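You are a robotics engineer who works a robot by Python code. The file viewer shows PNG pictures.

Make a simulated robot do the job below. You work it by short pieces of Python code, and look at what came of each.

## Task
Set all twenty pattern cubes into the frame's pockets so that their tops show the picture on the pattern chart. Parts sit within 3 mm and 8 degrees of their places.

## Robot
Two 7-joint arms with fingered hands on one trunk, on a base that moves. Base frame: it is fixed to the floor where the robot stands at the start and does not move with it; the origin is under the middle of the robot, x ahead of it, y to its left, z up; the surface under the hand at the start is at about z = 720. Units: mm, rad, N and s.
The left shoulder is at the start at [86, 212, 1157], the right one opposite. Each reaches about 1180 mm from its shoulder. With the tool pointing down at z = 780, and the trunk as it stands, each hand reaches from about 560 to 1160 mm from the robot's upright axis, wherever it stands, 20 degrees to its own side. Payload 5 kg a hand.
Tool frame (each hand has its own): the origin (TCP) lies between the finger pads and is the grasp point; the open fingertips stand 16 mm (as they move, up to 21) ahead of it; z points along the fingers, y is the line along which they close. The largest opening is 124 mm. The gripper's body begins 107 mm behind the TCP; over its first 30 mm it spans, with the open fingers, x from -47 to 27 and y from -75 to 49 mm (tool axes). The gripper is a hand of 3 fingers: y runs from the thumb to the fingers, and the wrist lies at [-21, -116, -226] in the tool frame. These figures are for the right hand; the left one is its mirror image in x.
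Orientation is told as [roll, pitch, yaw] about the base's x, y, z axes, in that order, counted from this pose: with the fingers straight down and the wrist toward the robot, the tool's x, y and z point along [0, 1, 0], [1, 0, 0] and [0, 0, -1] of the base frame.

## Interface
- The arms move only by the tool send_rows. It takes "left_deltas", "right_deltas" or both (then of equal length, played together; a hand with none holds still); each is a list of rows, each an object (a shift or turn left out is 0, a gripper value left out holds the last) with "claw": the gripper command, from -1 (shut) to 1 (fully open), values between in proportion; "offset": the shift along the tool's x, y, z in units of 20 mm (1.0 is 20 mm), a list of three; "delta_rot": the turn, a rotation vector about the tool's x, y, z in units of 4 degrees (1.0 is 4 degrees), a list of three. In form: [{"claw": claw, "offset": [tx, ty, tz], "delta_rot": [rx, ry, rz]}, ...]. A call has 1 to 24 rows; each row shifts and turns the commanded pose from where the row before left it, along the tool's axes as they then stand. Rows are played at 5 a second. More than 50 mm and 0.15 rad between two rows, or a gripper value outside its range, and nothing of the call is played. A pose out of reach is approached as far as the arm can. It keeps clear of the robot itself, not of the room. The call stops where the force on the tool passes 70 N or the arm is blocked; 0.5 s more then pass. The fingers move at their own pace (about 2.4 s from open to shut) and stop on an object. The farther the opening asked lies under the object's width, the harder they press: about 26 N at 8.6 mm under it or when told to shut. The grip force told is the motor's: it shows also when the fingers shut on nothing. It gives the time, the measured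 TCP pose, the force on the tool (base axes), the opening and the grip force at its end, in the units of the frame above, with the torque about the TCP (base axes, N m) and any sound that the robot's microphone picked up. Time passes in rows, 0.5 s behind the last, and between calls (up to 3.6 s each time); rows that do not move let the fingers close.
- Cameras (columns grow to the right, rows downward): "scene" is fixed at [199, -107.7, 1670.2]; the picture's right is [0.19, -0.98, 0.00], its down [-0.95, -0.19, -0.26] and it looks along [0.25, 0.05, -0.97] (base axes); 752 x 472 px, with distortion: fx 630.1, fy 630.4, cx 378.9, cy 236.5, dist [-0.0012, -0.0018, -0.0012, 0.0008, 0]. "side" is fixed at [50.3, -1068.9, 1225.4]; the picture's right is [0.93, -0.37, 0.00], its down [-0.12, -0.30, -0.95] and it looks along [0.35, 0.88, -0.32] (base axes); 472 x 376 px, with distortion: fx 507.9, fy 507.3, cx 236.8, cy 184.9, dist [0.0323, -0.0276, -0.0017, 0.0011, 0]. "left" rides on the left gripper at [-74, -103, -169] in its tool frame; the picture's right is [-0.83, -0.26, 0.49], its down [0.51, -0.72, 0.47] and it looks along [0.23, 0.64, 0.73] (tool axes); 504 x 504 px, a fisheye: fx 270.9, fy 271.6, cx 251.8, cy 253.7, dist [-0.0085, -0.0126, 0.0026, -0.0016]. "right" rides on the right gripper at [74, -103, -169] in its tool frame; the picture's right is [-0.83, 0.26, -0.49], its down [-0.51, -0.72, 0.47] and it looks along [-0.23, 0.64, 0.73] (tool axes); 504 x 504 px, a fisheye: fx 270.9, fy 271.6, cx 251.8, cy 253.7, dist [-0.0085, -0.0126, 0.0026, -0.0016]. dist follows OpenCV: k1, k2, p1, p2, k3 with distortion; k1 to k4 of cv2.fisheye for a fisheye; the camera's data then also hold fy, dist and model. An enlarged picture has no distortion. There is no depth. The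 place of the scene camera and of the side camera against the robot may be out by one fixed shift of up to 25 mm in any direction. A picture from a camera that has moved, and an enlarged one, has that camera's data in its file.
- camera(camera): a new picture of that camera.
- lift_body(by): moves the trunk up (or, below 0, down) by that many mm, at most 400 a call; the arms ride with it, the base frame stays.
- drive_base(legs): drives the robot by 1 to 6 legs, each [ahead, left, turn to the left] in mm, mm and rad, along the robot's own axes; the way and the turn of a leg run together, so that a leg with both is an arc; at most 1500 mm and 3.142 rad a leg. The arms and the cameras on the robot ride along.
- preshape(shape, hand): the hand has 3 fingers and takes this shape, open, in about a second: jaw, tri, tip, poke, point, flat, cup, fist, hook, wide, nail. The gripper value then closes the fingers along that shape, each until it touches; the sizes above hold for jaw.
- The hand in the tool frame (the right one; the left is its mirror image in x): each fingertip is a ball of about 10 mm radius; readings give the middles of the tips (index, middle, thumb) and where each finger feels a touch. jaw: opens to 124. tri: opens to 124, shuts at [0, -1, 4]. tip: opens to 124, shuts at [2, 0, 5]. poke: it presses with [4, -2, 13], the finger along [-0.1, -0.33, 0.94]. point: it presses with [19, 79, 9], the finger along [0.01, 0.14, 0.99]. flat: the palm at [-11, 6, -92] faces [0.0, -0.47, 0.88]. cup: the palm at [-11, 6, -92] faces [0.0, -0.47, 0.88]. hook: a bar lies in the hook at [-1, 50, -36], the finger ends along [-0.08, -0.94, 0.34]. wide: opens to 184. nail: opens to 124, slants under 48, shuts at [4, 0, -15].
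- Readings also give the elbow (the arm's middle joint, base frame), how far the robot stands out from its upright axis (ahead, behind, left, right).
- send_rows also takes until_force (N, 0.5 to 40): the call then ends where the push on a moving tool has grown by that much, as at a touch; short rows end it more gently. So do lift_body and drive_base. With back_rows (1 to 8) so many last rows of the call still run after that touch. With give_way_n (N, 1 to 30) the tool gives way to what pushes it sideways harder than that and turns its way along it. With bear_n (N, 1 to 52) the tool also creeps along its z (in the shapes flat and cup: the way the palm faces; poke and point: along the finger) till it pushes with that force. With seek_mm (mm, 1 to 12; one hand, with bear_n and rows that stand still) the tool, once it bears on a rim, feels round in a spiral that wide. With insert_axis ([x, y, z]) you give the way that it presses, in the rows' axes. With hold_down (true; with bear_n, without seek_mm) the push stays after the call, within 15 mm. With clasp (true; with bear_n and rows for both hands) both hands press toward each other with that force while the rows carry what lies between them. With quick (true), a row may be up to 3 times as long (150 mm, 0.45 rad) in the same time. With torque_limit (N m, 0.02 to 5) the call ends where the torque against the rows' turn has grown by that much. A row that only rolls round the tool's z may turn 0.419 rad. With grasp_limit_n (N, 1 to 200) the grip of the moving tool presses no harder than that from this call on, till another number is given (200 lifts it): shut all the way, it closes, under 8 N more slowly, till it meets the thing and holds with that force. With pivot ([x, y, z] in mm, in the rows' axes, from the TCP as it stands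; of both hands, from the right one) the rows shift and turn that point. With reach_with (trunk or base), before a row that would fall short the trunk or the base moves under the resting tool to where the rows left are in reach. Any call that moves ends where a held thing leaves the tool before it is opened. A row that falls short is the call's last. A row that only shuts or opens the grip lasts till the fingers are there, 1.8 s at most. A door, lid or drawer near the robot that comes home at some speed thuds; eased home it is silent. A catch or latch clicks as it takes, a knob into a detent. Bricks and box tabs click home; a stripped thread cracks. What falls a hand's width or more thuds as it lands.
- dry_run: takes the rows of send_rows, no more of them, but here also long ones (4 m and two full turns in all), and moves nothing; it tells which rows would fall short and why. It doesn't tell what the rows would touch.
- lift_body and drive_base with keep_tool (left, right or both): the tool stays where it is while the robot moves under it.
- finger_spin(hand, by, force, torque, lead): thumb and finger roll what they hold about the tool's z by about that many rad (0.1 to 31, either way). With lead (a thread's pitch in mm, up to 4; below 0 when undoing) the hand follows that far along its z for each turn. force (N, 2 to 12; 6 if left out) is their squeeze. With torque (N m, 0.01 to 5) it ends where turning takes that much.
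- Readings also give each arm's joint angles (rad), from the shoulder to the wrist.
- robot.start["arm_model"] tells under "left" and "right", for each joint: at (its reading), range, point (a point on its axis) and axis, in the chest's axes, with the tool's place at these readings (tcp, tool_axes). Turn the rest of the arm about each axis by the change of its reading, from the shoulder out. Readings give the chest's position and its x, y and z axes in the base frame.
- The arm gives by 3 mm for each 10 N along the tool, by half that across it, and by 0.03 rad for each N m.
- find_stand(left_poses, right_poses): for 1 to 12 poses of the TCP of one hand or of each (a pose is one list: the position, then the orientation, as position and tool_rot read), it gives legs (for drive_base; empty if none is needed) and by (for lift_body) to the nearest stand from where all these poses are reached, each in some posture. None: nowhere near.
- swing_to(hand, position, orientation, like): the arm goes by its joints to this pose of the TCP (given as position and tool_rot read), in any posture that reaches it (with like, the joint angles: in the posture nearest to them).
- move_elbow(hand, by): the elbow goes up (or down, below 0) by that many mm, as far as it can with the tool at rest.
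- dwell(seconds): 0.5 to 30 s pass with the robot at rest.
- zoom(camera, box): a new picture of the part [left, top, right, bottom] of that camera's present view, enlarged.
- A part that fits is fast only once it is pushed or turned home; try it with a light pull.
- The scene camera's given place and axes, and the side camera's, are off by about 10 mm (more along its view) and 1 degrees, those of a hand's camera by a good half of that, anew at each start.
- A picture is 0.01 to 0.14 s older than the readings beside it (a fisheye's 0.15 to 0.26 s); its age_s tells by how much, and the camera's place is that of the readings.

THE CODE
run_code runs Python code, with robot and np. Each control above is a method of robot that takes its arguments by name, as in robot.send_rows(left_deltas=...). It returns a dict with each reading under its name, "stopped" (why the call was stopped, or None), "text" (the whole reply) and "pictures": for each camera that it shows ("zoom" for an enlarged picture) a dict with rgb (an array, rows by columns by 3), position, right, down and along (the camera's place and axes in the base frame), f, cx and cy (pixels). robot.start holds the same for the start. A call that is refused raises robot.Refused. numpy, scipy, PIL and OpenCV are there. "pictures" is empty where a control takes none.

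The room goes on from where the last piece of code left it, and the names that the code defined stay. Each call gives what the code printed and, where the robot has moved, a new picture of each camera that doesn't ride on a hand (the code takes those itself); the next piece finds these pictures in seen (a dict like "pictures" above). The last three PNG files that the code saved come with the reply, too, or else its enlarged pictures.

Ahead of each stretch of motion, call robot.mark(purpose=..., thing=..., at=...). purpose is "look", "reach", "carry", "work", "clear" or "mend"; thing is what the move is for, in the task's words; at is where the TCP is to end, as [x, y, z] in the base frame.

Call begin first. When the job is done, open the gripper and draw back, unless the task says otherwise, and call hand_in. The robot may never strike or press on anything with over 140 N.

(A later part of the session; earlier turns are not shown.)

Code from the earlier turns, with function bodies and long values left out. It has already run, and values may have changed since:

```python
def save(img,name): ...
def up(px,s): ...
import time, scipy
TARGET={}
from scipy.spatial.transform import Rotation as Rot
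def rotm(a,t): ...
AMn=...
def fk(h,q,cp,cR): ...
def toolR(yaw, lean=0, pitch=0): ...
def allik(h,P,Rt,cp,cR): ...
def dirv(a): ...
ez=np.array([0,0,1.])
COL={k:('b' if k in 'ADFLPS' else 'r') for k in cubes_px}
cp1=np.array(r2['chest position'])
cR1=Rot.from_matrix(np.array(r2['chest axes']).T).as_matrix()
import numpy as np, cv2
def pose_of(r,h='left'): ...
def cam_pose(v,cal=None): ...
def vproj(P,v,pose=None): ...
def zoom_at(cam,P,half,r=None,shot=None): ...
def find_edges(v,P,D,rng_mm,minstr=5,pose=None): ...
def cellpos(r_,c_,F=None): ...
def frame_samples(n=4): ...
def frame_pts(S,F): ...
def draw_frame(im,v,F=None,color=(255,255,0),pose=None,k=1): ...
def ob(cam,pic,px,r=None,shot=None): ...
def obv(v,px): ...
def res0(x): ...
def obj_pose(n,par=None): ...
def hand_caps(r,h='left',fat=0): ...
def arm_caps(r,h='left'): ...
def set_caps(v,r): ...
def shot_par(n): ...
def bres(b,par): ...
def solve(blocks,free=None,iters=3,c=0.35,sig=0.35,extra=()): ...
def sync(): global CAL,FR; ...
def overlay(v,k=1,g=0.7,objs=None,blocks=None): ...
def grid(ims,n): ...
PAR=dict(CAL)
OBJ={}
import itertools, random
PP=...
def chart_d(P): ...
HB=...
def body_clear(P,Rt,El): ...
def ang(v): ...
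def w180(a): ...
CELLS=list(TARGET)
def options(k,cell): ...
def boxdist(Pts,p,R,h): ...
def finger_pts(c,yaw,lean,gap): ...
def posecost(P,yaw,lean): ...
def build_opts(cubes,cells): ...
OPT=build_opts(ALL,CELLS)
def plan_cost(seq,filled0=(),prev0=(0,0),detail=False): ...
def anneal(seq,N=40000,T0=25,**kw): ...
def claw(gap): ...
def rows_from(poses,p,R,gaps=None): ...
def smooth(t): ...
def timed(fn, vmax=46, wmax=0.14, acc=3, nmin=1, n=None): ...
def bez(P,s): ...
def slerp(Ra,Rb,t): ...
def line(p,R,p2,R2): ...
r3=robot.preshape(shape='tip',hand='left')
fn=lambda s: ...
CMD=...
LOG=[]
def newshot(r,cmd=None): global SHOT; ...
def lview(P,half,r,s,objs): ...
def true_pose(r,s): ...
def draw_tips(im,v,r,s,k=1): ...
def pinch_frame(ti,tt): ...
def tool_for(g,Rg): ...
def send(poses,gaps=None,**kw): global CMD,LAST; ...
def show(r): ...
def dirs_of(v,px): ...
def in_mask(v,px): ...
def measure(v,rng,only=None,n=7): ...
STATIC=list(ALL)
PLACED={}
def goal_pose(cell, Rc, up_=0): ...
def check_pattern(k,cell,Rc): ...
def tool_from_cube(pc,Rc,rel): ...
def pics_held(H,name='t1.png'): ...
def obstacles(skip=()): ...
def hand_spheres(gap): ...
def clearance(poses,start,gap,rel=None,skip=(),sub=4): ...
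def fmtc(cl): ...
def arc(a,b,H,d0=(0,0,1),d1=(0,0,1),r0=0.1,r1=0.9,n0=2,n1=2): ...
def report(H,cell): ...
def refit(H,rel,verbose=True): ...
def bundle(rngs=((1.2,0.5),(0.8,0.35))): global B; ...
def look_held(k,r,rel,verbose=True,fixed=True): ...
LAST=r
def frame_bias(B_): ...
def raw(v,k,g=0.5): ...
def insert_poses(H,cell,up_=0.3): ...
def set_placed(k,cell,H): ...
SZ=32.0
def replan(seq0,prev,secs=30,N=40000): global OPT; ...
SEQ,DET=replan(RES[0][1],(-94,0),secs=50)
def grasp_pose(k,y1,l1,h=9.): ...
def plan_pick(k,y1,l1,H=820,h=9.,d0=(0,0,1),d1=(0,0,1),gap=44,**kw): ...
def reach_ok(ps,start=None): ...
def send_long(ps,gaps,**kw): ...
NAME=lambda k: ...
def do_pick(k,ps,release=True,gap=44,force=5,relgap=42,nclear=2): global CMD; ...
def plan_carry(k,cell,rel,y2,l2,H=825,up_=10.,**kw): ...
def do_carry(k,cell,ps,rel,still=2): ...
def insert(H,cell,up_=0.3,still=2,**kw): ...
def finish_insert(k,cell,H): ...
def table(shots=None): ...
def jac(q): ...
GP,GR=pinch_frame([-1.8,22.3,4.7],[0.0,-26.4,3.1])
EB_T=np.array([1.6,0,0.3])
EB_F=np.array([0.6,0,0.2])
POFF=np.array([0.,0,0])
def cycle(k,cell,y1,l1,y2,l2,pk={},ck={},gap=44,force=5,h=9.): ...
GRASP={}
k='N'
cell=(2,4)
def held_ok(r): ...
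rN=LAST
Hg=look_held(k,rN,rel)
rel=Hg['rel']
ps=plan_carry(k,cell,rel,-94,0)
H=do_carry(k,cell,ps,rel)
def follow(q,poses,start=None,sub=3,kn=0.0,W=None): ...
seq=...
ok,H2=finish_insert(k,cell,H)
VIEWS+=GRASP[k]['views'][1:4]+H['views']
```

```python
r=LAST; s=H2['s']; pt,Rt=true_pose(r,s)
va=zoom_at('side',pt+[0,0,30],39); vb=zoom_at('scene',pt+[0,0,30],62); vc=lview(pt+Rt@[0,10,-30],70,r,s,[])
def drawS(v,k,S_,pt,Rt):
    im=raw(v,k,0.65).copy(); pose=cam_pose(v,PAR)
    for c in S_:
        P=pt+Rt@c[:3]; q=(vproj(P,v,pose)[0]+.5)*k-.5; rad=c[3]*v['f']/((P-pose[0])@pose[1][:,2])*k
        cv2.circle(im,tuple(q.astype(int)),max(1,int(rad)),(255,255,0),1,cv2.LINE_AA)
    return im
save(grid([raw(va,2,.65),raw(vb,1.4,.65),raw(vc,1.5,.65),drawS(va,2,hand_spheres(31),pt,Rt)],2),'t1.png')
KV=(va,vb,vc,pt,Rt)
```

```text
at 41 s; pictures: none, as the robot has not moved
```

View /workdir/runs/start0/t1.png

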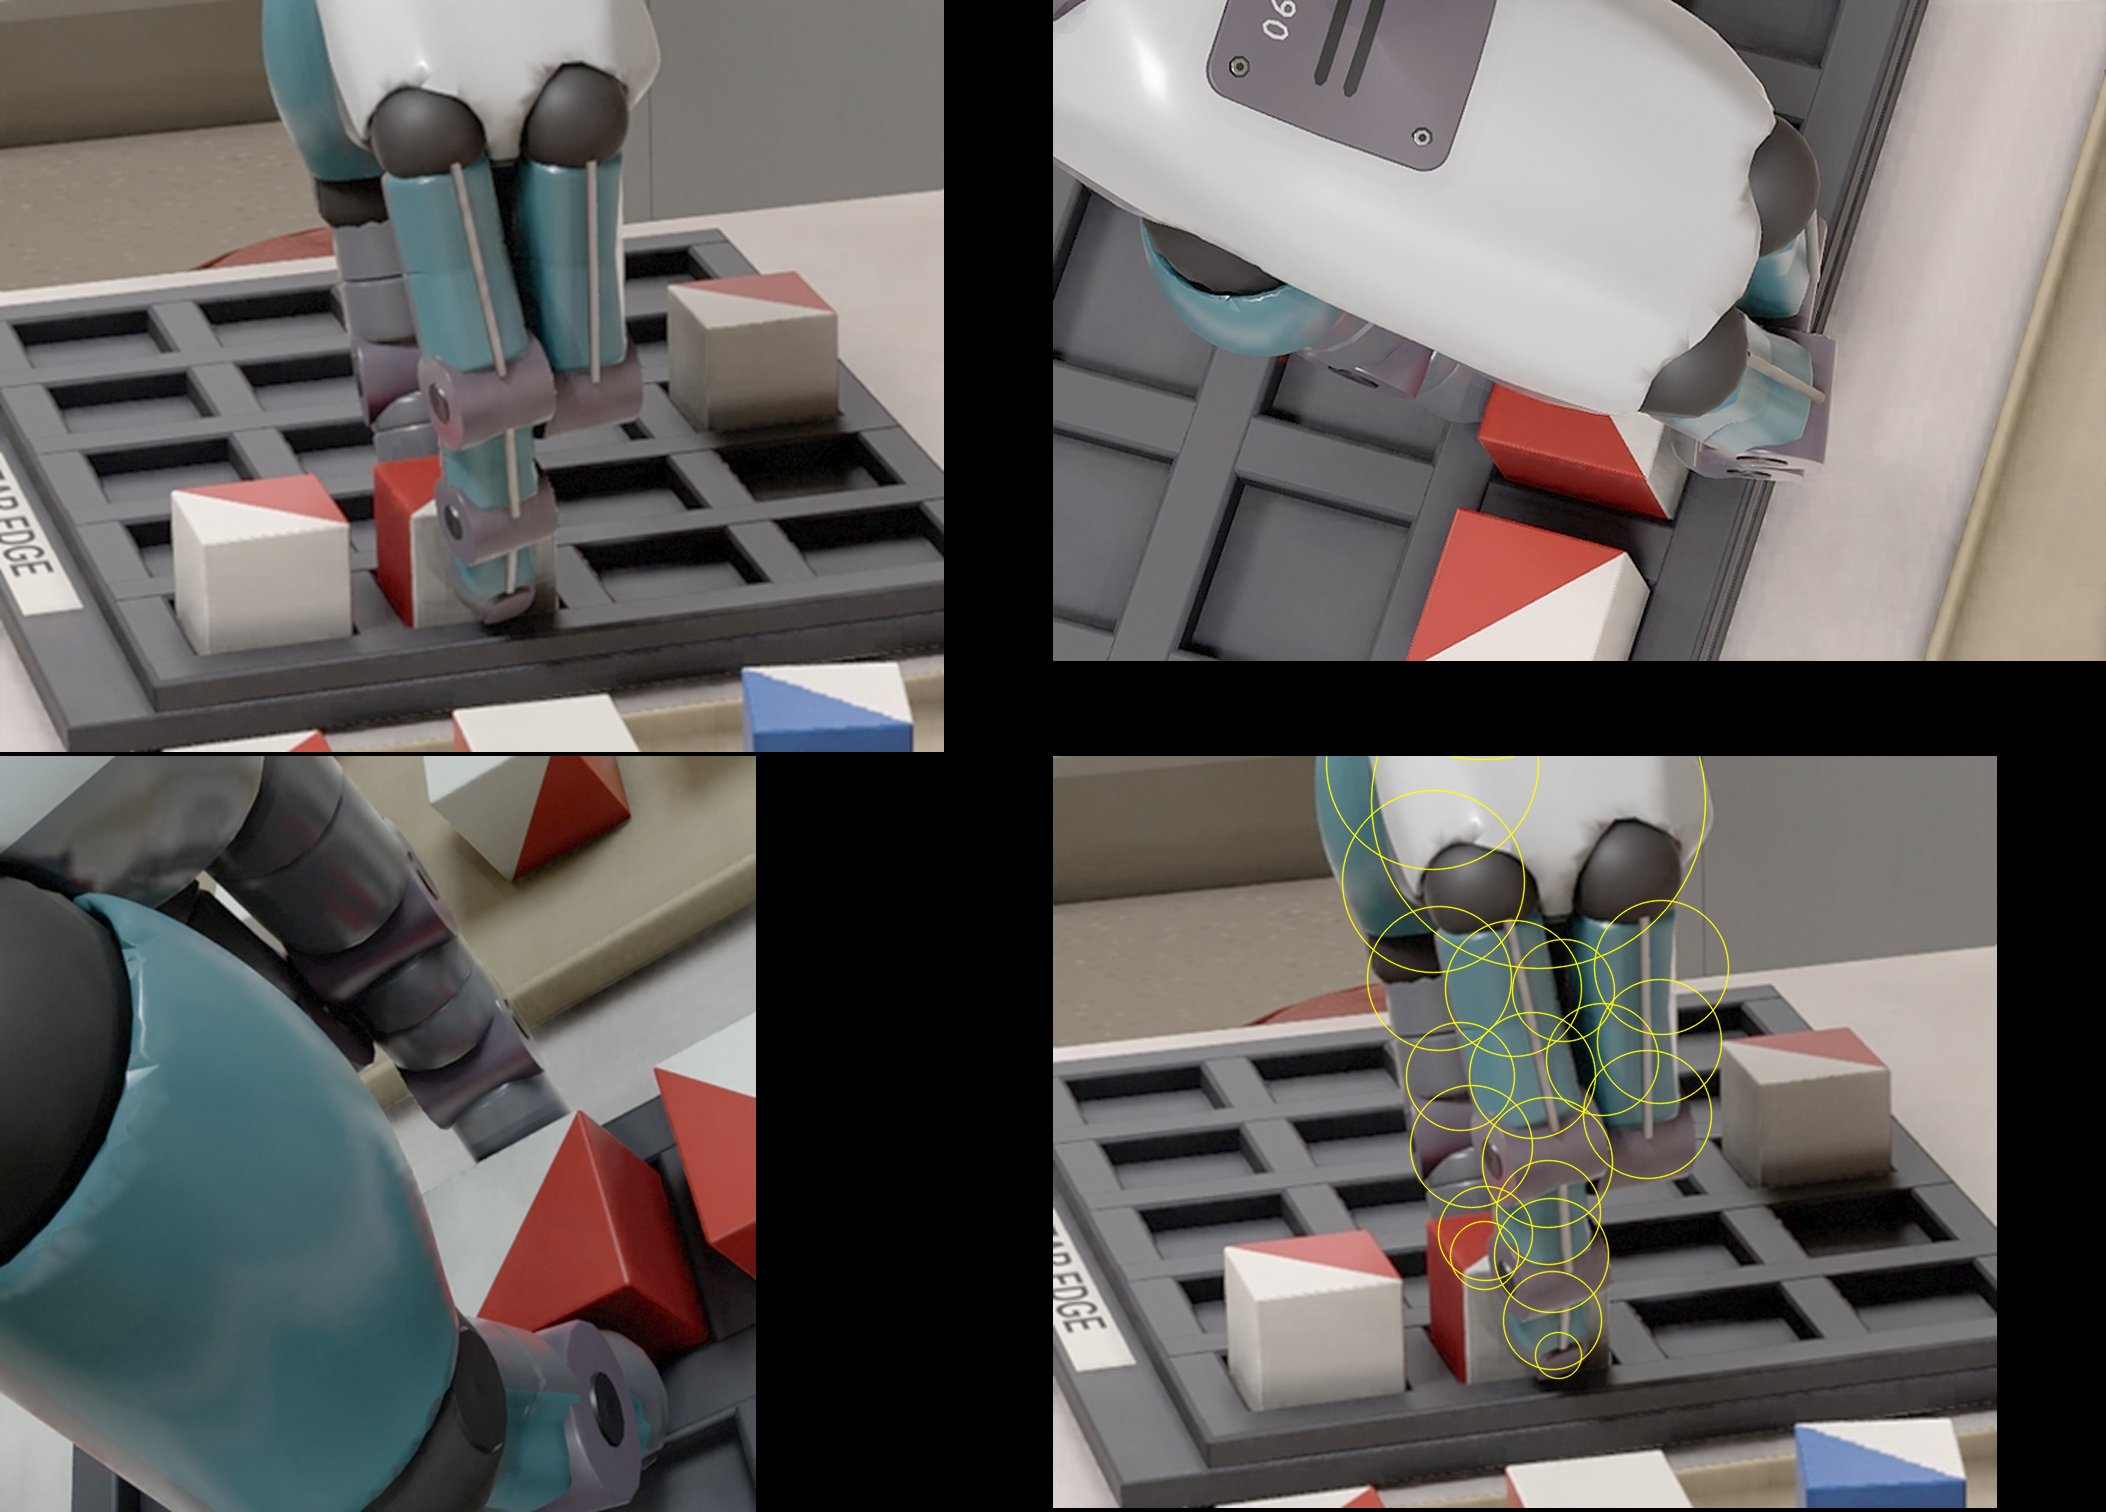

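```python
def triv(obs):
    A=np.zeros((3,3));b=np.zeros(3);rs=[]
    for v,px in obs:
        p,R=cam_pose(v,PAR); w=R@obv(v,px)[1]; M=np.eye(3)-np.outer(w,w); A+=M;b+=M@p; rs.append((p,M))
    P=np.linalg.solve(A,b); return P,[np.linalg.norm(M@(P-p)).round(1) for p,M in rs]
for nme,a,b,c in (('idx PIP',(441,402),(709,460),(427,124)),('idx DIP',(453,522),(695,468),(518,266)),('thumb IP',(362,383),(302,375),(605,649)),('mid PIP out',(640,385),(770,222),None),('idx MCP',(427,130),(640,365),None),('mid MCP',(575,112),(712,185),None),('idx PIP in',(553,392),(782,335),None)):
    obs=[(va,up(a,2)),(vb,up(b,1.4))]+([(vc,up(c,1.5))] if c else [])
    P,e=triv(obs); print(nme,(Rt.T@(P-pt)).round(1),e)
```

```text
idx PIP [-17.6  40.1 -38.9] [np.float64(0.4), np.float64(0.1), np.float64(0.4)]
idx DIP [-13.2  31.6  -9. ] [np.float64(0.2), np.float64(0.5), np.float64(0.4)]
thumb IP [-12.1 -38.4 -17.3] [np.float64(0.5), np.float64(0.7), np.float64(0.6)]
mid PIP out [ 26.5  39.6 -36.1] [np.float64(0.2), np.float64(0.2)]
idx MCP [-17.7  38.6 -97.6] [np.float64(0.6), np.float64(0.6)]
mid MCP [ 13.4  42.8 -98.6] [np.float64(0.1), np.float64(0.1)]
idx PIP in [  5.4  47.4 -40.5] [np.float64(0.7), np.float64(0.7)]
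at 41 s; pictures: none, as the robot has not moved
```

```python
def cyl(c,hw,r):
    th=np.linspace(0,2*np.pi,12,endpoint=False); return [[c[0]+s*(hw-1),c[1]+(r-1)*np.cos(t),c[2]+(r-1)*np.sin(t),1.2] for s in (-1,1) for t in th]+[[c[0],c[1],c[2],r]]
_hs={}
def hand_spheres(gap):
    if gap in _hs: return _hs[gap]
    w=(gap-31)/2; S_=[]
    def seg(a,b,r0,r1,n=4):
        for t in np.linspace(0,1,n): S_.append(list(np.array(a)*(1-t)+np.array(b)*t)+[r0*(1-t)+r1*t])
    it=[-1.8,23.5+w,5]; idp=[-3,31.6+w*.85,-9]; ipp=[-6,40+w*.55,-39]; im=[-16,39,-97]
    tt=[0,-26.5-w,3.3]; tip_=[0,-38.4-w*.85,-17.3]; tm=[0,-49-w*.5,-57]
    mp=[14.5,40+w*.5,-39]; md=[13,10+w*.2,-50+w*.9]; mt=[12,-3.5,-66+w*1.3]
    seg(it,idp,9.5,9,3); seg(idp,ipp,9,9.5); seg(ipp,im,10.5,12,5); S_.append([-1.8,25+w,13,4.5])
    seg(tt,tip_,10,9.5,3); seg(tip_,tm,10,14); seg(tm,[0,-48,-85],15,22,3); S_.append([0,-44,-110,22]); S_.append([0,-27-w,9,7])
    seg(mp,[13.4,43,-98],10.5,12,5); seg(mp,md,9.5,9,3); seg(md,mt,9,10,3)
    S_+=cyl(idp,10.8,9)+cyl(ipp,12.5,10)+cyl(tip_,12.5,11)+cyl(mp,12.5,10)+cyl(md,10.8,9)
    S_+=[[-12,25,-110,20],[18,28,-110,20],[-8,-10,-120,22],[22,-10,-125,24]]
    _hs[gap]=np.vstack([np.array(S_,float),HB[:4]]); return _hs[gap]
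def grasp_pose(k,y1,l1,h=9.,ab=(6.4,6.4)):
    p,R=obj_pose(k)
    ax=[s*R[:,i] for i in range(3) for s in (1,-1) if abs(R[2,i])<.5]; a=max(ax,key=lambda v:v@dirv(y1)); y=ang(a); assert abs(w180(y-y1))<8
    Rg=toolR(y,l1)
    g=p+ez*(SZ/2-h) if l1==0 else p+ez*ab[0]+dirv(y+90)*np.sign(l1)*ab[1]     # ab: (height at the pick, height when set down)
    tp,tR=tool_for(g,Rg); return tp,tR,(tR.T@(p-tp),tR.T@R),Rg
def place_pose(k,cell,rel,y2,l2,up_=0):
    fy=np.degrees(PAR['frame'][3]/1000); y=fy+90*round((y2-fy)/90)
    Rc=toolR(y,l2)@GR.T@rel[1]; pg,Rg=goal_pose(cell,Rc,up_); check_pattern(k,cell,Rg)
    return tool_from_cube(pg+POFF,Rg,rel)
def hand_d(tp,tR,gap,p,R,h):
    S_=hand_spheres(gap); return (boxdist(tp+S_[:,:3]@tR.T,p,R,h)-S_[:,3]).min()
def build_opts(cubes,cells):
    OPT={}; Rf=rotm([0,0,1],PAR['frame'][3]/1000)
    for k in cubes:
        for cell in cells:
            if TARGET[cell][0]!=COL[k]: continue
            L=[]
            for o in options(k,cell):
                for ab,extra in ([((6.4,6.4),0),((2,9.5),2),((9.5,2),2)] if o[1] else [(None,0)]):
                    tp,tR,rel,_=grasp_pose(k,o[0],o[1],ab=ab)
                    blk={j:hand_d(tp,tR,44,*obj_pose(j),SZ/2) for j in cubes if j!=k and np.linalg.norm(obj_pose(j)[0]-tp)<250}
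                    blk={j:d for j,d in blk.items() if d<7}
                    tp,tR=place_pose(k,cell,rel,o[2],o[3]); nb={}
                    for c2 in CELLS:
                        if c2!=cell and max(abs(c2[0]-cell[0]),abs(c2[1]-cell[1]))<=2:
                            pc=goal_pose(c2,Rf)[0]; d=min(hand_d(tp,tR,g,pc,Rf,SZ/2) for g in (31,42))
                            if d<5: nb[c2]=d
                    L.append(o[:4]+(o[4]+extra,blk,nb,ab))
            if L: OPT[(k,cell)]=L
    return OPT
def plan_cost(seq,filled0=(),prev0=(0,0),detail=False):
    left={k for k,_ in seq}; filled=set(filled0); tot=0; prev=prev0; out=[]
    for n,(k,cell) in enumerate(seq):
        left.discard(k); bc=500; bo=None
        for o in OPT.get((k,cell),()):
            c=o[4]; dt=9; df=9
            for j,d in o[5].items():
                if j in left and d<dt: dt=d
            for j,d in o[6].items():
                if j in filled and d<df: df=d
            if dt<7: c+=(7-dt)*3+(60 if dt<2.5 else 0)
            if df<5: c+=((5-df)*3+(150 if df<2 else 0)) if o[1] else 30
            c+=(abs(o[0]-o[2])*2+abs(o[0]-prev[0])*1.5+abs(o[1]-prev[1]))/90
            if c<bc: bc,bo=c,o[:5]+(o[7],0,(round(dt,1),round(df,1)))
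        tot+=bc; filled.add(cell); out.append((k,cell,bo,bc))
        if bo: prev=(bo[2],bo[3])
    return out if detail else tot
def replan(seq0,prev,secs=30,N=40000):
    global OPT
    cubes=[k for k in STATIC if len(k)==1]; cells=[c for c in CELLS if c not in PLACED]
    OPT=build_opts(cubes,cells); kw=dict(filled0=tuple(PLACED),prev0=prev)
    seq0=[x for x in seq0 if x[0] in cubes]; R_=[(plan_cost(seq0,**kw),seq0)]; t0=time.time(); print('old',R_[0][0])
    while time.time()-t0<secs: R_.append(anneal(min(R_)[1],N,T0=random.choice([4,8,15,30,50]),**kw))
    R_.sort(); print([round(r[0]) for r in R_][:10]); D=plan_cost(R_[0][1],detail=True,**kw)
    for k,cell,o,c in D: print(k,cell,TARGET[cell],None if o is None else (np.round(o[:5]).tolist(),o[5],tuple(map(float,o[7]))),round(c,1))
    return R_[0][1],D
SEQ,DET=replan(SEQ,(-94,0),secs=70)
save(grid([drawS(va,2,hand_spheres(31),pt,Rt),drawS(vc,1.5,hand_spheres(31)[:-8],pt,Rt)],2),'t1.png')
```

```text
old 353.815850304246
[173, 173, 173, 173, 173, 173, 173, 173, 173, 173]
H (0, 0) ('r', 'BR') ([-81.0, 0.0, -4.0, 0.0, 0.0], None, (9.0, 9.0)) 2.1
P (2, 3) ('b', 'BR') ([7.0, -45.0, -4.0, 45.0, 6.0], (6.4, 6.4), (9.0, 9.0)) 7.4
R (2, 0) ('r', 'BR') ([-3.0, 45.0, -94.0, -45.0, 2.0], (9.5, 2), (9.0, 9.0)) 4.3
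A (2, 2) ('b', 'TL') ([-94.0, -45.0, -4.0, 45.0, 0.0], (6.4, 6.4), (9.0, 9.0)) 2.4
T (0, 1) ('r', 'BL') ([5.0, 0.0, -4.0, 0.0, 0.0], None, (9.0, 9.0)) 1.1
E (3, 2) ('r', 'BR') ([-108.0, 0.0, -94.0, 0.0, 1.0], None, (9.0, 9.0)) 2.6
L (1, 2) ('b', 'BL') ([-101.0, 45.0, -94.0, -45.0, 6.0], (2, 9.5), (9.0, 4.0)) 10.1
D (2, 1) ('b', 'TR') ([-89.0, -45.0, -4.0, 45.0, 2.0], (2, 9.5), (7.0, 4.4)) 6.1
I (3, 0) ('r', 'TR') ([-14.0, 45.0, -94.0, -45.0, 0.0], (6.4, 6.4), (9.0, 9.0)) 2.2
O (1, 0) ('r', 'TR') ([-94.0, 0.0, -94.0, 0.0, 0.0], None, (9.0, 9.0)) 0.8
F (1, 1) ('b', 'BR') ([-107.0, 0.0, -94.0, 0.0, 0.0], None, (9.0, -9.9)) 30.7
B (3, 3) ('r', 'TR') ([-91.0, 0.0, -4.0, 0.0, 0.0], None, (9.0, -9.5)) 32.2
J (0, 4) ('r', 'BL') ([-8.0, 45.0, -4.0, -45.0, 0.0], (6.4, 6.4), (9.0, 9.0)) 1.0
G (0, 3) ('r', 'BR') ([5.0, 45.0, -4.0, -45.0, 0.0], (6.4, 6.4), (9.0, 9.0)) 1.7
Q (3, 1) ('r', 'TL') ([-11.0, 0.0, -94.0, 0.0, 0.0], None, (9.0, -9.9)) 32.6
C (1, 4) ('r', 'TL') ([-70.0, 0.0, -94.0, 0.0, 4.0], None, (9.0, 9.0)) 5.4
S (1, 3) ('b', 'TL') ([-87.0, 0.0, -94.0, 0.0, 0.0], None, (9.0, -9.9)) 30.6
at 41 s; pictures: t1.png
```

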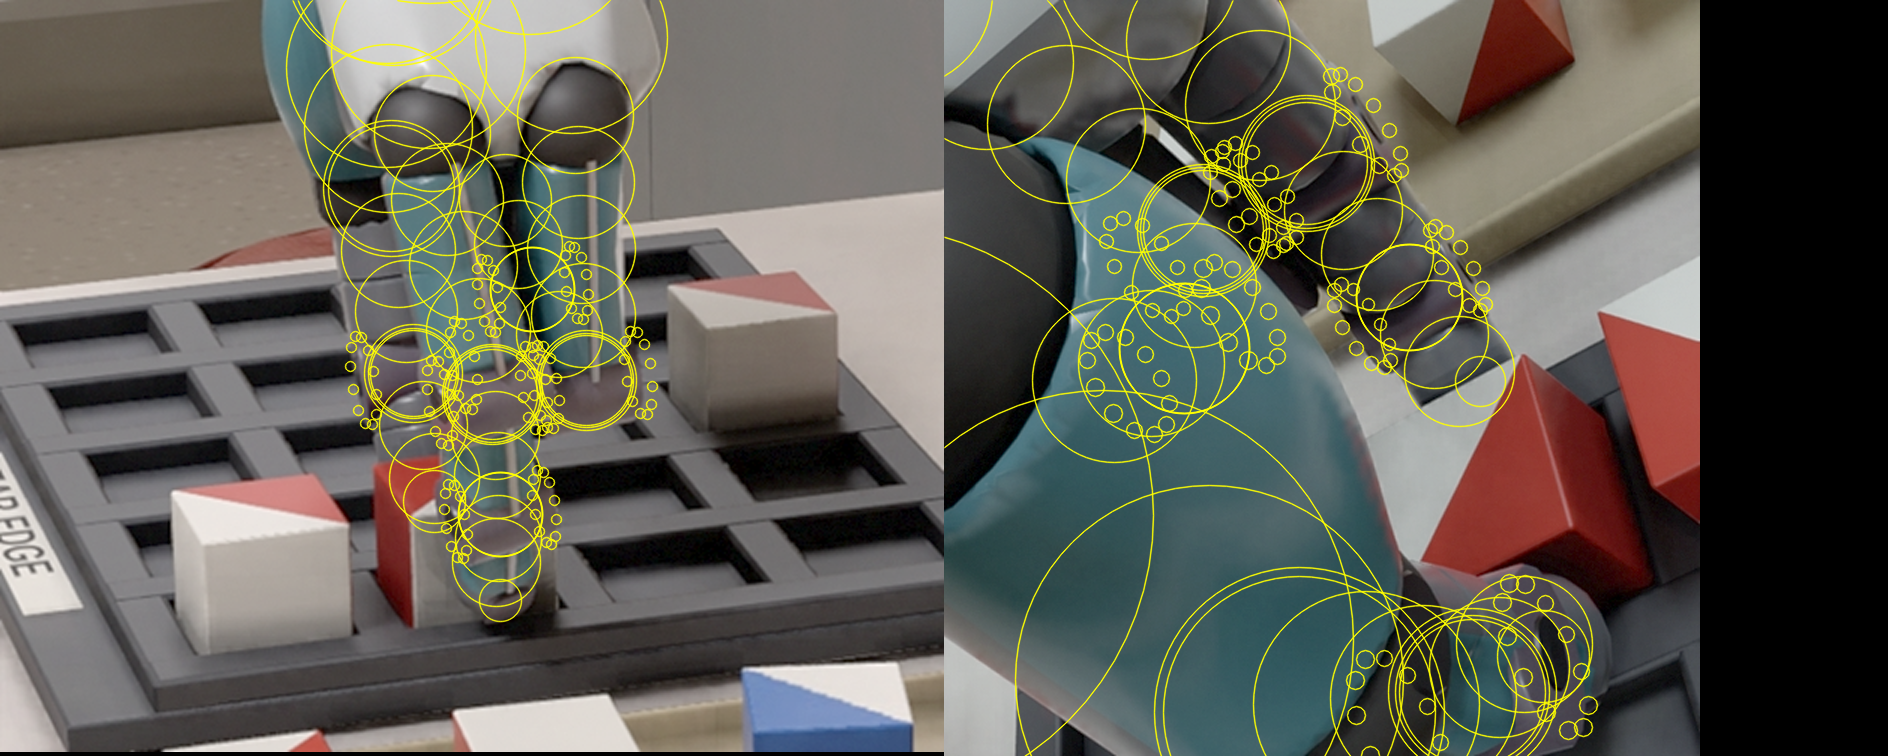

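```python
def arm_clear(fo):
    out=[]
    for q,el,mg in fo:
        p,R,pts,_=fk('left',q,cp1,cR1); t=np.linspace(0,1,9)[:,None]
        C=np.vstack([pts[5]*(1-t)+pts[3]*t,pts[1]*(1-t)+pts[3]*t]); rad=np.r_[[58,55,62,78,75,52,50,55,62],np.full(9,62)]
        dp=(np.linalg.norm(C[:,None]-PP[None],axis=2).min(1)-rad).min(); dc=(chart_d(C)-rad).min(); dz=(C[:,2]-rad).min()-762
        out.append((dp,dc,dz,mg,el[2]))
    return np.array(out)
def check(ps,start,q,gap,rel=None,skip=(),tag='',verbose=True):
    cl=clearance(ps,start,gap,rel,skip); fo=follow(q,ps,start); a=arm_clear(fo)
    if verbose: print(tag,len(ps),'rows:',fmtc(cl))
    print('  %s arm: panel %d chart %d table %d joint margin %.2f (end %.2f) elbow z %d..%d end %d'%(tag,a[:,0].min(),a[:,1].min(),a[:,2].min(),a[:,3].min(),a[-1,3],a[:,4].min(),a[:,4].max(),a[-1,4]),fo[-1][0].round(2))
    return cl,a,fo[-1][0]
def path_pick(k,y1,l1,start,H=820,h=9.,ab=(6.4,6.4),**kw):
    tp,tR,rel,Rg=grasp_pose(k,y1,l1,h,ab); return timed(arc(start,(tp-EB_T,tR),H,**kw)),rel
def path_carry(k,cell,rel,y2,l2,start,H=825,up_=10.5,**kw):
    tp,tR=place_pose(k,cell,rel,y2,l2,up_)
    ps=timed(arc(start,(tp-EB_F,tR),H,**kw)); p,R=ps[-1]; q=ps[-2][0]
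    return ps[:-1]+[(p+(q-p)*0.25,slerp(R,ps[-2][1],0.25)),(p,R)]
def simulate(DET,verbose=False,elb={}):
    global STATIC
    keep=list(STATIC); start=tuple(CMD); q=np.array(LAST['left_joint angles'])
    try:
        for k,cell,o,c in DET:
            ps,rel=path_pick(k,o[0],o[1],start,ab=o[5]); cl,a,q=check(ps,start,q,44,tag='pick '+k,verbose=verbose); start=ps[-1]; m1=min(x[0] for x in cl[2:-2])
            ps=path_carry(k,cell,rel,o[2],o[3],start); cl,a,q=check(ps,start,q,31,rel,[k],tag='carry '+k,verbose=verbose); start=ps[-1]
            print('     mid clearance',m1,min(x[0] for x in cl[2:-3]),min(x[1] for x in cl[2:-3]))
            STATIC.remove(k); n=k+'~'; pg,Rg=goal_pose(cell,start[1]@rel[1]); OBJ[n]=dict(R0=Rg,zkey='zpocket'); PAR[n]=np.array([pg[0],pg[1],0.]); STATIC.append(n)
            start=(start[0]-[0,0,10],start[1])
    finally: STATIC=keep
simulate(DET)
```

```text
pick H arm: panel 91 chart 182 table 142 joint margin 0.76 (end 0.76) elbow z 1002..1041 end 1002 [ 1.79  0.36 -1.46  1.47  1.47 -0.88 -0.36]
  carry H arm: panel 99 chart 189 table 154 joint margin 0.75 (end 0.88) elbow z 1009..1073 end 1060 [ 1.73  1.06 -1.38  1.63  0.93 -0.86  0.72]
     mid clearance (np.float64(19.565438307167504), 'H') (np.float64(35.2455305294898), 'K*') (np.float64(23.4905957916036), 'K*')
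  pick P arm: panel 77 chart 319 table 96 joint margin -0.21 (end -0.20) elbow z 986..1069 end 986 [ 1.78  0.21 -1.71  1.78  0.48 -2.2   1.29]
  carry P arm: panel 84 chart 329 table 87 joint margin -0.22 (end 0.74) elbow z 993..1040 end 1020 [ 1.38  1.18 -1.15  1.77  1.66 -0.41  0.52]
     mid clearance (np.float64(21.354008518538528), 'P') (np.float64(32.994329360774536), 'M*') (np.float64(13.872402678058126), 'N*')
  pick R arm: panel -24 chart 343 table 13 joint margin 0.38 (end 0.46) elbow z 837..1031 end 837 [ 1.24  0.57 -1.16  2.06  0.32 -0.92  1.68]
  carry R arm: panel -21 chart 351 table 18 joint margin 0.36 (end 0.47) elbow z 842..1129 end 1093 [ 1.66  1.34 -1.5   1.76  2.4  -0.45 -2.21]
     mid clearance (np.float64(23.70149225526305), 'M*') (np.float64(34.30747978908272), 'Q') (np.float64(20.151276977426857), 'Q')
  pick A arm: panel 81 chart 238 table 96 joint margin 0.47 (end 0.75) elbow z 1054..1120 end 1054 [ 1.85  0.82 -1.71  1.76  1.03 -0.28 -0.67]
  carry A arm: panel 91 chart 246 table 87 joint margin 0.68 (end 0.78) elbow z 1062..1089 end 1073 [ 1.67  1.24 -1.53  1.71  2.09 -0.33  0.18]
     mid clearance (np.float64(20.262808240612003), 'R~') (np.float64(33.39465520184791), 'P~') (np.float64(14.012615237605829), 'P~')
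  pick T arm: panel 147 chart 188 table 91 joint margin 0.73 (end 0.76) elbow z 1075..1127 end 1105 [ 2.02  0.72 -1.8   1.52  0.81 -0.94  1.27]
  carry T arm: panel 172 chart 194 table 159 joint margin 0.73 (end 0.73) elbow z 1111..1146 end 1127 [ 2.06  1.01 -1.83  1.68  0.92 -0.77  0.97]
     mid clearance (np.float64(21.56450715347686), 'T') (np.float64(32.656421209774216), 'wood') (np.float64(18.05792616260761), 'K*')
  pick E arm: panel 159 chart 83 table 150 joint margin 0.42 (end 0.42) elbow z 1043..1150 end 1043 [ 1.9   0.02 -1.56  0.89  2.01 -1.09 -1.17]
  carry E arm: panel 162 chart 91 table 165 joint margin 0.43 (end 0.77) elbow z 1051..1097 end 1086 [ 1.85  1.07 -1.54  1.61  2.09 -1.08 -1.29]
     mid clearance (np.float64(16.361434792297846), 'E') (np.float64(26.402938613050765), 'D') (np.float64(16.490018852707834), 'A~')
  pick L arm: panel 115 chart 13 table 66 joint margin 0.41 (end 0.41) elbow z 1014..1096 end 1014 [ 1.84  0.14 -1.63  0.77  2.36 -1.6  -0.9 ]
  carry L arm: panel 119 chart 20 table 81 joint margin 0.41 (end 0.74) elbow z 1021..1100 end 1060 [ 1.65  1.18 -1.42  1.77  2.   -0.4  -1.79]
     mid clearance (np.float64(19.407560605165013), 'L') (np.float64(34.42356790641006), 'A~') (np.float64(15.417525467892071), 'A~')
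  pick D arm: panel 18 chart 237 table 78 joint margin 0.59 (end 0.81) elbow z 928..1082 end 928 [ 1.59  0.41 -1.4   1.7   0.49 -0.7  -0.28]
  carry D arm: panel 27 chart 245 table 90 joint margin 0.61 (end 0.86) elbow z 936..1020 end 1008 [ 1.19  1.2  -0.88  1.65  1.93 -0.55  0.19]
     mid clearance (np.float64(17.77079425616784), 'D') (np.float64(27.49065474133107), 'A~') (np.float64(9.27887512747401), 'A~')
  pick I arm: panel -47 chart 210 table 37 joint margin 0.63 (end 0.76) elbow z 861..1018 end 861 [ 1.41  0.36 -1.16  1.63  0.72 -0.73  1.24]
  carry I arm: panel -43 chart 218 table 42 joint margin 0.51 (end 0.52) elbow z 866..1105 end 1096 [ 1.44  1.42 -1.29  1.86  2.34 -0.44 -2.18]
     mid clearance (np.float64(22.94051394014593), 'E~') (np.float64(33.09233592732734), 'E~') (np.float64(16.17247325953272), 'D~')
  pick O arm: panel 98 chart 267 table 117 joint margin 0.53 (end 0.69) elbow z 1037..1105 end 1037 [ 1.77  0.86 -1.49  1.82  1.77 -0.92 -0.82]
  carry O arm: panel 107 chart 274 table 165 joint margin 0.66 (end 0.67) elbow z 1044..1076 end 1056 [ 1.79  0.92 -1.36  1.17  2.09 -1.33 -1.51]
     mid clearance (np.float64(20.1894747851405), 'O') (np.float64(34.13424453529382), 'R~') (np.float64(18.290444779613225), 'D~')
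  pick F arm: panel 144 chart 144 table 150 joint margin 0.65 (end 0.82) elbow z 1029..1071 end 1029 [ 1.81  0.62 -1.44  1.37  1.96 -1.18 -1.25]
  carry F arm: panel 151 chart 151 table 163 joint margin 0.70 (end 0.73) elbow z 1035..1071 end 1054 [ 1.79  0.91 -1.37  1.25  2.07 -1.28 -1.43]
     mid clearance (np.float64(20.36293776215898), 'F') (np.float64(26.696024504301135), 'L~') (np.float64(16.452197732671912), 'L~')
  pick B arm: panel 127 chart 113 table 150 joint margin 0.72 (end 0.89) elbow z 1030..1068 end 1030 [ 1.84  0.49 -1.47  1.28  1.87 -1.   -0.96]
  carry B arm: panel 97 chart 121 table 164 joint margin 0.39 (end 0.40) elbow z 1037..1103 end 1079 [ 1.81  1.12 -1.58  2.11  0.65 -1.06  1.21]
     mid clearance (np.float64(21.30530985635189), 'B') (np.float64(21.45905858767935), 'P~') (np.float64(13.53524666878252), 'M*')
  pick J arm: panel 38 chart 308 table 71 joint margin 0.39 (end 0.61) elbow z 1016..1091 end 1016 [ 1.61  1.01 -1.49  1.9   0.95 -0.36  1.3 ]
  carry J arm: panel 47 chart 216 table 86 joint margin 0.38 (end 0.39) elbow z 1023..1111 end 1091 [ 2.01  0.53 -1.88  1.69  0.46 -1.62  1.04]
     mid clearance (np.float64(23.701521763588858), 'P~') (np.float64(46.57674659600025), 'N*') (np.float64(36.662392116114574), 'frame')
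  pick G arm: panel 4 chart 218 table 71 joint margin 0.39 (end 0.63) elbow z 954..1105 end 954 [ 1.51  0.8  -1.36  1.88  0.46 -0.64  1.82]
  carry G arm: panel 13 chart 216 table 86 joint margin 0.43 (end 0.44) elbow z 961..1110 end 1093 [ 2.01  0.61 -1.87  1.71  0.44 -1.57  1.01]
     mid clearance (np.float64(21.354670388890913), 'G') (np.float64(29.500655857730266), 'J~') (np.float64(13.958811492572742), 'J~')
  pick Q arm: panel 88 chart 218 table 117 joint margin 0.41 (end 0.44) elbow z 1007..1109 end 1007 [ 1.79  0.51 -1.63  2.07  0.51 -1.44  1.5 ]
  carry Q arm: panel 97 chart 375 table 156 joint margin 0.35 (end 0.71) elbow z 1015..1125 end 1096 [ 1.89  1.11 -1.59  1.55  2.15 -1.12 -1.39]
     mid clearance (np.float64(21.003276120559878), 'Q') (np.float64(22.461105057734812), 'E~') (np.float64(12.200305359321762), 'E~')
  pick C arm: panel 170 chart 136 table 150 joint margin 0.71 (end 0.81) elbow z 1087..1113 end 1087 [ 2.    0.4  -1.75  1.35  1.73 -0.66 -0.36]
  carry C arm: panel 178 chart 144 table 165 joint margin 0.77 (end 0.78) elbow z 1076..1113 end 1076 [ 1.91  0.82 -1.57  1.41  2.09 -1.07 -1.23]
     mid clearance (np.float64(18.24348368891469), 'C') (np.float64(37.34162033739433), 'J~') (np.float64(20.650877751904037), 'J~')
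  pick S arm: panel 171 chart 234 table 150 joint margin 0.72 (end 0.72) elbow z 1078..1118 end 1089 [ 2.01  0.32 -1.81  1.73  1.44 -0.63 -0.06]
  carry S arm: panel 176 chart 248 table 165 joint margin 0.72 (end 0.74) elbow z 1079..1121 end 1079 [ 1.91  0.86 -1.57  1.37  2.12 -1.11 -1.31]
     mid clearance (np.float64(18.504051962146104), 'S') (np.float64(25.47150408086054), 'C~') (np.float64(15.1784966570076), 'C~')
at 41 s; pictures: none, as the robot has not moved
```

```python
def raise_elbow(q,by):
    q=np.array(q,float); p0,R0_,pts,_=fk('left',q,cp1,cR1); z=pts[3][2]+by
    for i in range(400):
        p,R,pts,axs=fk('left',q,cp1,cR1)
        if abs(pts[3][2]-z)<2: break
        J=np.vstack([np.cross(axs,p-pts).T/1000,axs.T]); N=np.linalg.svd(J)[2][-1]
        g=(np.cross(axs[:3],pts[3]-pts[:3])[:,2]*N[:3]).sum()
        q=q+N*np.sign(g)*np.sign(z-pts[3][2])*0.01+np.linalg.pinv(J)@np.r_[(p0-p)/1000,Rot.from_matrix(R0_@R.T).as_rotvec()]
    return q
def sim_arm(DET,elb={}):
    start=tuple(CMD); q=np.array(LAST['left_joint angles']); s=''
    for k,cell,o,c in DET:
        if k in elb: q=raise_elbow(q,elb[k])
        ps,rel=path_pick(k,o[0],o[1],start,ab=o[5]); fo=follow(q,ps,start,sub=1); a=arm_clear(fo); q=fo[-1][0]; start=ps[-1]
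        ps=path_carry(k,cell,rel,o[2],o[3],start); fo=follow(q,ps,start,sub=1); b=arm_clear(fo); q=fo[-1][0]; start=(ps[-1][0]-[0,0,10],ps[-1][1]); ab=np.vstack([a,b])
        s+='%s[p%d c%d m%.2f e%d/%d] '%(k,ab[:,0].min(),ab[:,1].min(),ab[:,3].min(),a[-1,4],b[-1,4])
    print(elb,s)
for by in (80,130,180,230): sim_arm(DET,{'H':by})
```

```text
{'H': 80} H[p177 c182 m0.39 e1119/1184] P[p115 c319 m0.11 e1160/1115] R[p97 c343 m-0.95 e1297/1340] A[p145 c238 m-0.94 e1334/1317] T[p147 c188 m-0.90 e1317/1360] E[p208 c83 m-0.89 e1219/1358] L[p139 c13 m-0.87 e1147/1334] D[p142 c237 m-0.55 e1311/1142] I[p134 c210 m-0.16 e1182/1122] O[p135 c267 m0.37 e1139/1119] F[p186 c144 m0.50 e1111/1121] B[p106 c113 m0.07 e1115/1128] J[p52 c216 m0.39 e1056/1159] G[p26 c216 m0.41 e1005/1166] Q[p136 c218 m0.35 e1095/1151] C[p204 c136 m0.43 e1177/1138] S[p206 c234 m0.26 e1257/1134] 
{'H': 130} H[p194 c181 m-0.63 e1191/1363] P[p115 c319 m-1.13 e1172/1141] R[p97 c343 m-0.60 e1238/1309] A[p145 c238 m-0.58 e1265/1136] T[p147 c188 m-0.71 e1332/1372] E[p199 c83 m-0.64 e1090/1145] L[p139 c13 m0.22 e1054/1101] D[p142 c237 m-0.29 e1306/1150] I[p134 c210 m-0.24 e1168/1125] O[p139 c267 m0.35 e1152/1126] F[p191 c144 m0.47 e1121/1129] B[p106 c113 m-0.75 e1125/1416] J[p68 c216 m-1.48 e1253/1171] G[p140 c216 m-1.47 e1292/1179] Q[p177 c218 m-1.45 e1384/1354] C[p242 c136 m-0.77 e1309/1330] S[p269 c235 m-0.68 e1349/1323] 
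{'H': 180} H[p210 c181 m-0.54 e1235/1354] P[p115 c319 m-2.62 e1151/1253] R[p97 c343 m-3.08 e1290/1118] A[p116 c238 m-2.84 e1156/1226] T[p146 c188 m-2.56 e1199/1213] E[p198 c83 m-2.55 e1149/1191] L[p139 c13 m-2.54 e1098/1192] D[p141 c237 m-3.00 e1204/1260] I[p121 c210 m-2.75 e1274/1172] O[p123 c267 m-2.44 e1205/1163] F[p235 c144 m-2.01 e1180/1171] B[p106 c113 m-2.77 e1181/1233] J[p68 c216 m-2.76 e1241/1150] G[p140 c216 m-2.93 e1243/1129] Q[p177 c218 m-2.80 e1193/1190] C[p205 c136 m-2.31 e1192/1191] S[p238 c235 m-2.44 e1197/1187] 
{'H': 230} H[p217 c181 m-0.51 e1263/1344] P[p115 c319 m-2.27 e1315/1161] R[p97 c343 m-0.34 e1135/1112] A[p145 c238 m-0.00 e1248/1146] T[p147 c188 m-0.67 e1334/1369] E[p205 c83 m-0.59 e1105/1165] L[p139 c13 m0.13 e1066/1111] D[p142 c237 m-0.26 e1289/1166] I[p134 c210 m-0.42 e1140/1133] O[p151 c267 m0.29 e1186/1146] F[p202 c144 m0.37 e1147/1151] B[p106 c113 m-0.66 e1150/1421] J[p68 c216 m-1.46 e1200/1175] G[p131 c216 m-1.45 e1259/1191] Q[p177 c218 m-1.39 e1398/1166] C[p210 c136 m0.35 e1195/1154] S[p213 c234 m0.20 e1274/1147]
at 41 s; pictures: none, as the robot has not moved
```

```python
def postures(pose,zs):
    Q,El,mg=allik('left',pose[0],pose[1],cp1,cR1); k=(Q[:,1]<1.57)&(Q[:,5]<0); Q,El=Q[k],El[k]; out=[]
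    for z in zs:
        if len(Q)==0: break
        i=np.argmin(abs(El[:,2]-z))
        if abs(El[i,2]-z)<22: out.append((El[i,2],Q[i]))
    return out
def step_table(k,cell,o,start,zs=range(960,1240,35)):
    ps,rel=path_pick(k,o[0],o[1],start,ab=o[5]); pc=path_carry(k,cell,rel,o[2],o[3],ps[-1]); s=''
    for z,q in postures(start,zs):
        fo=follow(q,ps,start,sub=1); a=arm_clear(fo); f2=follow(fo[-1][0],pc,ps[-1],sub=1); b=arm_clear(f2); ab=np.vstack([a,b])
        j6=max(x[0][5] for x in fo+f2)
        s+=' |%d>%d>%d p%d m%.2f w%.2f'%(z,a[-1,4],b[-1,4],ab[:,0].min(),ab[:,3].min(),j6)
    print(k,cell,np.round(o[:4]).astype(int).tolist(),s); return (pc[-1][0]-[0,0,10],pc[-1][1])
start=tuple(CMD)
for k_,cell_,o,c in DET: start=step_table(k_,cell_,o,start)
```

```text
H (0, 0) [-81, 0, -4, 0]  |967>933>991 p17 m0.72 w-1.00 |987>955>1016 p41 m0.74 w-0.95 |1026>1004>1064 p93 m0.75 w-0.85 |1067>1062>1117 p147 m0.75 w-0.71 |1107>1124>1192 p178 m0.34 w-0.45 |1127>1155>1250 p185 m-0.03 w-0.16 |1166>1204>1361 p197 m-0.60 w0.19 |1202>1235>1354 p209 m-0.54 w0.16
P (2, 3) [7, -45, -4, 45]  |952>883>869 p-32 m-0.30 w-0.83 |992>916>936 p0 m-0.29 w-0.64 |1033>957>994 p46 m-0.25 w-0.48 |1074>1010>1040 p103 m-0.18 w-0.36 |1095>1039>1058 p115 m-0.14 w-0.31 |1136>1100>1090 p115 m-0.03 w-0.23 |1175>1155>1114 p115 m0.10 w-0.16 |1207>1139>1205 p115 m-1.08 w-0.15
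R (2, 0) [-3, 45, -94, -45]  |961>789>1071 p-33 m0.36 w-0.36 |1002>829>1094 p-27 m0.36 w-0.25 |1024>854>1105 p-23 m0.36 w-0.15 |1066>914>1219 p-12 m-0.22 w0.38 |1107>1296>1340 p97 m-0.94 w1.11 |1134>1172>1011 p70 m-0.81 w-1.30 |1172>1208>1045 p86 m-0.72 w-1.27 |1206>1247>1077 p97 m-0.60 w-1.22
A (2, 2) [-94, -45, -4, 45]  |960>860>868 p-17 m0.63 w-0.73 |1002>899>936 p5 m0.63 w-0.63 |1023>926>973 p20 m0.63 w-0.58 |1066>1007>1043 p63 m0.59 w-0.39 |1097>1143>1215 p111 m-1.77 w-1.54 |1138>1178>1243 p126 m-1.72 w-1.45 |1176>1212>1268 p140 m-1.67 w-1.36 |1212>1244>1287 p145 m-1.63 w-1.27
T (0, 1) [5, 0, -4, 0]  |965>973>957 p53 m-0.29 w-1.06 |989>977>1013 p103 m0.73 w-0.53 |1030>1034>1066 p131 m0.73 w-0.43 |1067>1066>1062 p93 m-0.33 w-0.89 |1107>1101>1102 p108 m-0.32 w-0.82 |1130>1332>1371 p147 m-0.70 w0.24 |1164>1149>1157 p129 m-0.28 w-0.72 |1198>1180>1191 p142 m-0.24 w-0.65
E (3, 2) [-108, 0, -94, 0]  |965>973>982 p52 m0.38 w-1.07 |985>982>997 p69 m0.39 w-1.02 |1027>1000>1027 p104 m0.41 w-0.92 |1070>1021>1057 p133 m0.42 w-0.80 |1091>1031>1070 p147 m0.42 w-0.74 |1133>1049>1093 p164 m0.42 w-0.61 |1173>1063>1111 p176 m0.41 w-0.47 |1211>1073>1123 p184 m0.16 w-0.32
L (1, 2) [-101, 45, -94, -45]  |955>943>937 p33 m0.21 w-0.71 |994>961>981 p64 m0.27 w-0.60 |1034>983>1021 p86 m0.34 w-0.50 |1055>996>1039 p98 m0.37 w-0.45 |1096>1024>1072 p123 m0.43 w-0.38 |1136>1051>1098 p139 m0.24 w-0.32 |1167>1092>1173 p138 m-0.43 w-1.69 |1204>1104>1213 p139 m-0.50 w-1.59
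D (2, 1) [-89, -45, -4, 45]  |969>838>860 p-54 m0.59 w-0.62 |990>857>903 p-50 m0.59 w-0.57 |1033>908>987 p-1 m0.59 w-0.43 |1055>938>1018 p29 m0.59 w-0.34 |1098>1301>1155 p142 m-0.20 w0.60 |1139>1226>1208 p142 m-0.80 w0.50 |1176>1196>1253 p141 m-1.71 w-1.08 |1213>1227>1280 p141 m-1.67 w-1.04
I (3, 0) [-14, 45, -94, -45]  |956>823>1081 p-47 m0.51 w-0.47 |996>857>1096 p-47 m0.51 w-0.41 |1024>1096>912 p6 m-0.75 w-1.26 |1064>1122>952 p27 m-0.73 w-1.23 |1103>1150>992 p49 m-0.69 w-1.19 |1133>1186>1121 p134 m-0.13 w0.34 |1175>1209>1072 p83 m-0.56 w-1.09 |1208>1238>1110 p97 m-0.53 w-1.03
O (1, 0) [-94, 0, -94, 0]  |961>885>958 p18 m0.40 w-0.73 |1005>906>971 p30 m0.44 w-0.62 |1027>922>981 p39 m0.47 w-0.57 |1072>985>1022 p72 m0.53 w-0.48 |1094>1045>1061 p101 m0.52 w-0.44 |1136>1214>1163 p161 m0.22 w-0.37 |1161>1201>1160 p122 m-0.65 w-1.63 |1201>1235>1184 p137 m-0.64 w-1.54
F (1, 1) [-107, 0, -94, 0]  |965>922>960 p48 m0.42 w-1.47 |992>954>990 p79 m0.50 w-1.38 |1036>1008>1037 p127 m0.62 w-1.23 |1066>1047>1069 p157 m0.69 w-1.14 |1096>1087>1102 p175 m0.59 w-1.05 |1133>1153>1145 p225 m-0.24 w-1.71 |1167>1179>1179 p217 m0.23 w-0.88 |1210>1241>1228 p254 m-0.08 w-1.44
B (3, 3) [-91, 0, -4, 0]  |953>920>925 p10 m0.39 w-1.18 |998>968>1007 p66 m0.39 w-0.99 |1030>1005>1054 p91 m0.39 w-0.86 |1063>1091>1113 p106 m-0.45 w-1.22 |1095>1119>1148 p106 m-0.42 w-1.17 |1141>1144>1421 p106 m-0.68 w0.57 |1170>1177>1415 p106 m-0.56 w0.54 |1199>1212>1278 p106 m-0.24 w-0.95
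J (0, 4) [-8, 45, -4, -45]  |963>889>967 p-7 m0.28 w-0.66 |987>918>988 p3 m0.29 w-0.58 |1036>975>1040 p24 m0.33 w-0.45 |1061>1002>1071 p33 m0.36 w-0.39 |1111>1046>1140 p48 m0.39 w-0.29 |1135>1063>1175 p54 m0.38 w-0.26 |1159>1075>1208 p57 m0.26 w-0.24 |1205>1092>1262 p62 m0.05 w-0.21
G (0, 3) [5, 45, -4, -45]  |966>832>973 p-67 m0.28 w-0.82 |986>856>994 p-53 m0.30 w-0.78 |1027>900>1035 p-26 m0.33 w-0.71 |1069>939>1077 p-3 m0.37 w-0.66 |1109>973>1120 p13 m0.42 w-0.62 |1129>988>1141 p19 m0.45 w-0.61 |1167>1015>1181 p30 m0.35 w-0.58 |1203>1037>1220 p39 m0.20 w-0.56
Q (3, 1) [-11, 0, -94, 0]  |950>842>995 p-35 m0.21 w-1.05 |991>890>1031 p-13 m0.26 w-0.93 |1033>941>1064 p32 m0.32 w-0.83 |1075>992>1094 p75 m0.35 w-0.74 |1095>1017>1108 p95 m0.35 w-0.69 |1135>1065>1135 p120 m0.35 w-0.58 |1173>1111>1159 p144 m0.26 w-0.43 |1209>1153>1179 p167 m0.10 w-0.32
C (1, 4) [-70, 0, -94, 0]  |963>917>942 p-1 m0.57 w-1.11 |1001>955>977 p42 m0.67 w-1.00 |1021>978>997 p68 m0.72 w-0.94 |1060>1034>1040 p124 m0.81 w-0.79 |1100>1100>1085 p182 m0.69 w-0.62 |1139>1165>1128 p200 m0.48 w-0.46 |1176>1209>1168 p215 m0.28 w-0.36 |1211>1234>1205 p227 m0.10 w-0.31
S (1, 3) [-87, 0, -94, 0]  |960>901>973 p-19 m0.62 w-1.11 |994>950>1007 p36 m0.71 w-0.98 |1030>1009>1042 p98 m0.72 w-0.83 |1066>1080>1077 p163 m0.72 w-0.66 |1102>1172>1111 p193 m0.51 w-0.42 |1138>1263>1138 p209 m0.24 w-0.15 |1171>1284>1169 p221 m0.17 w-0.09 |1203>1292>1201 p231 m0.11 w-0.08
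at 41 s; pictures: none, as the robot has not moved
```

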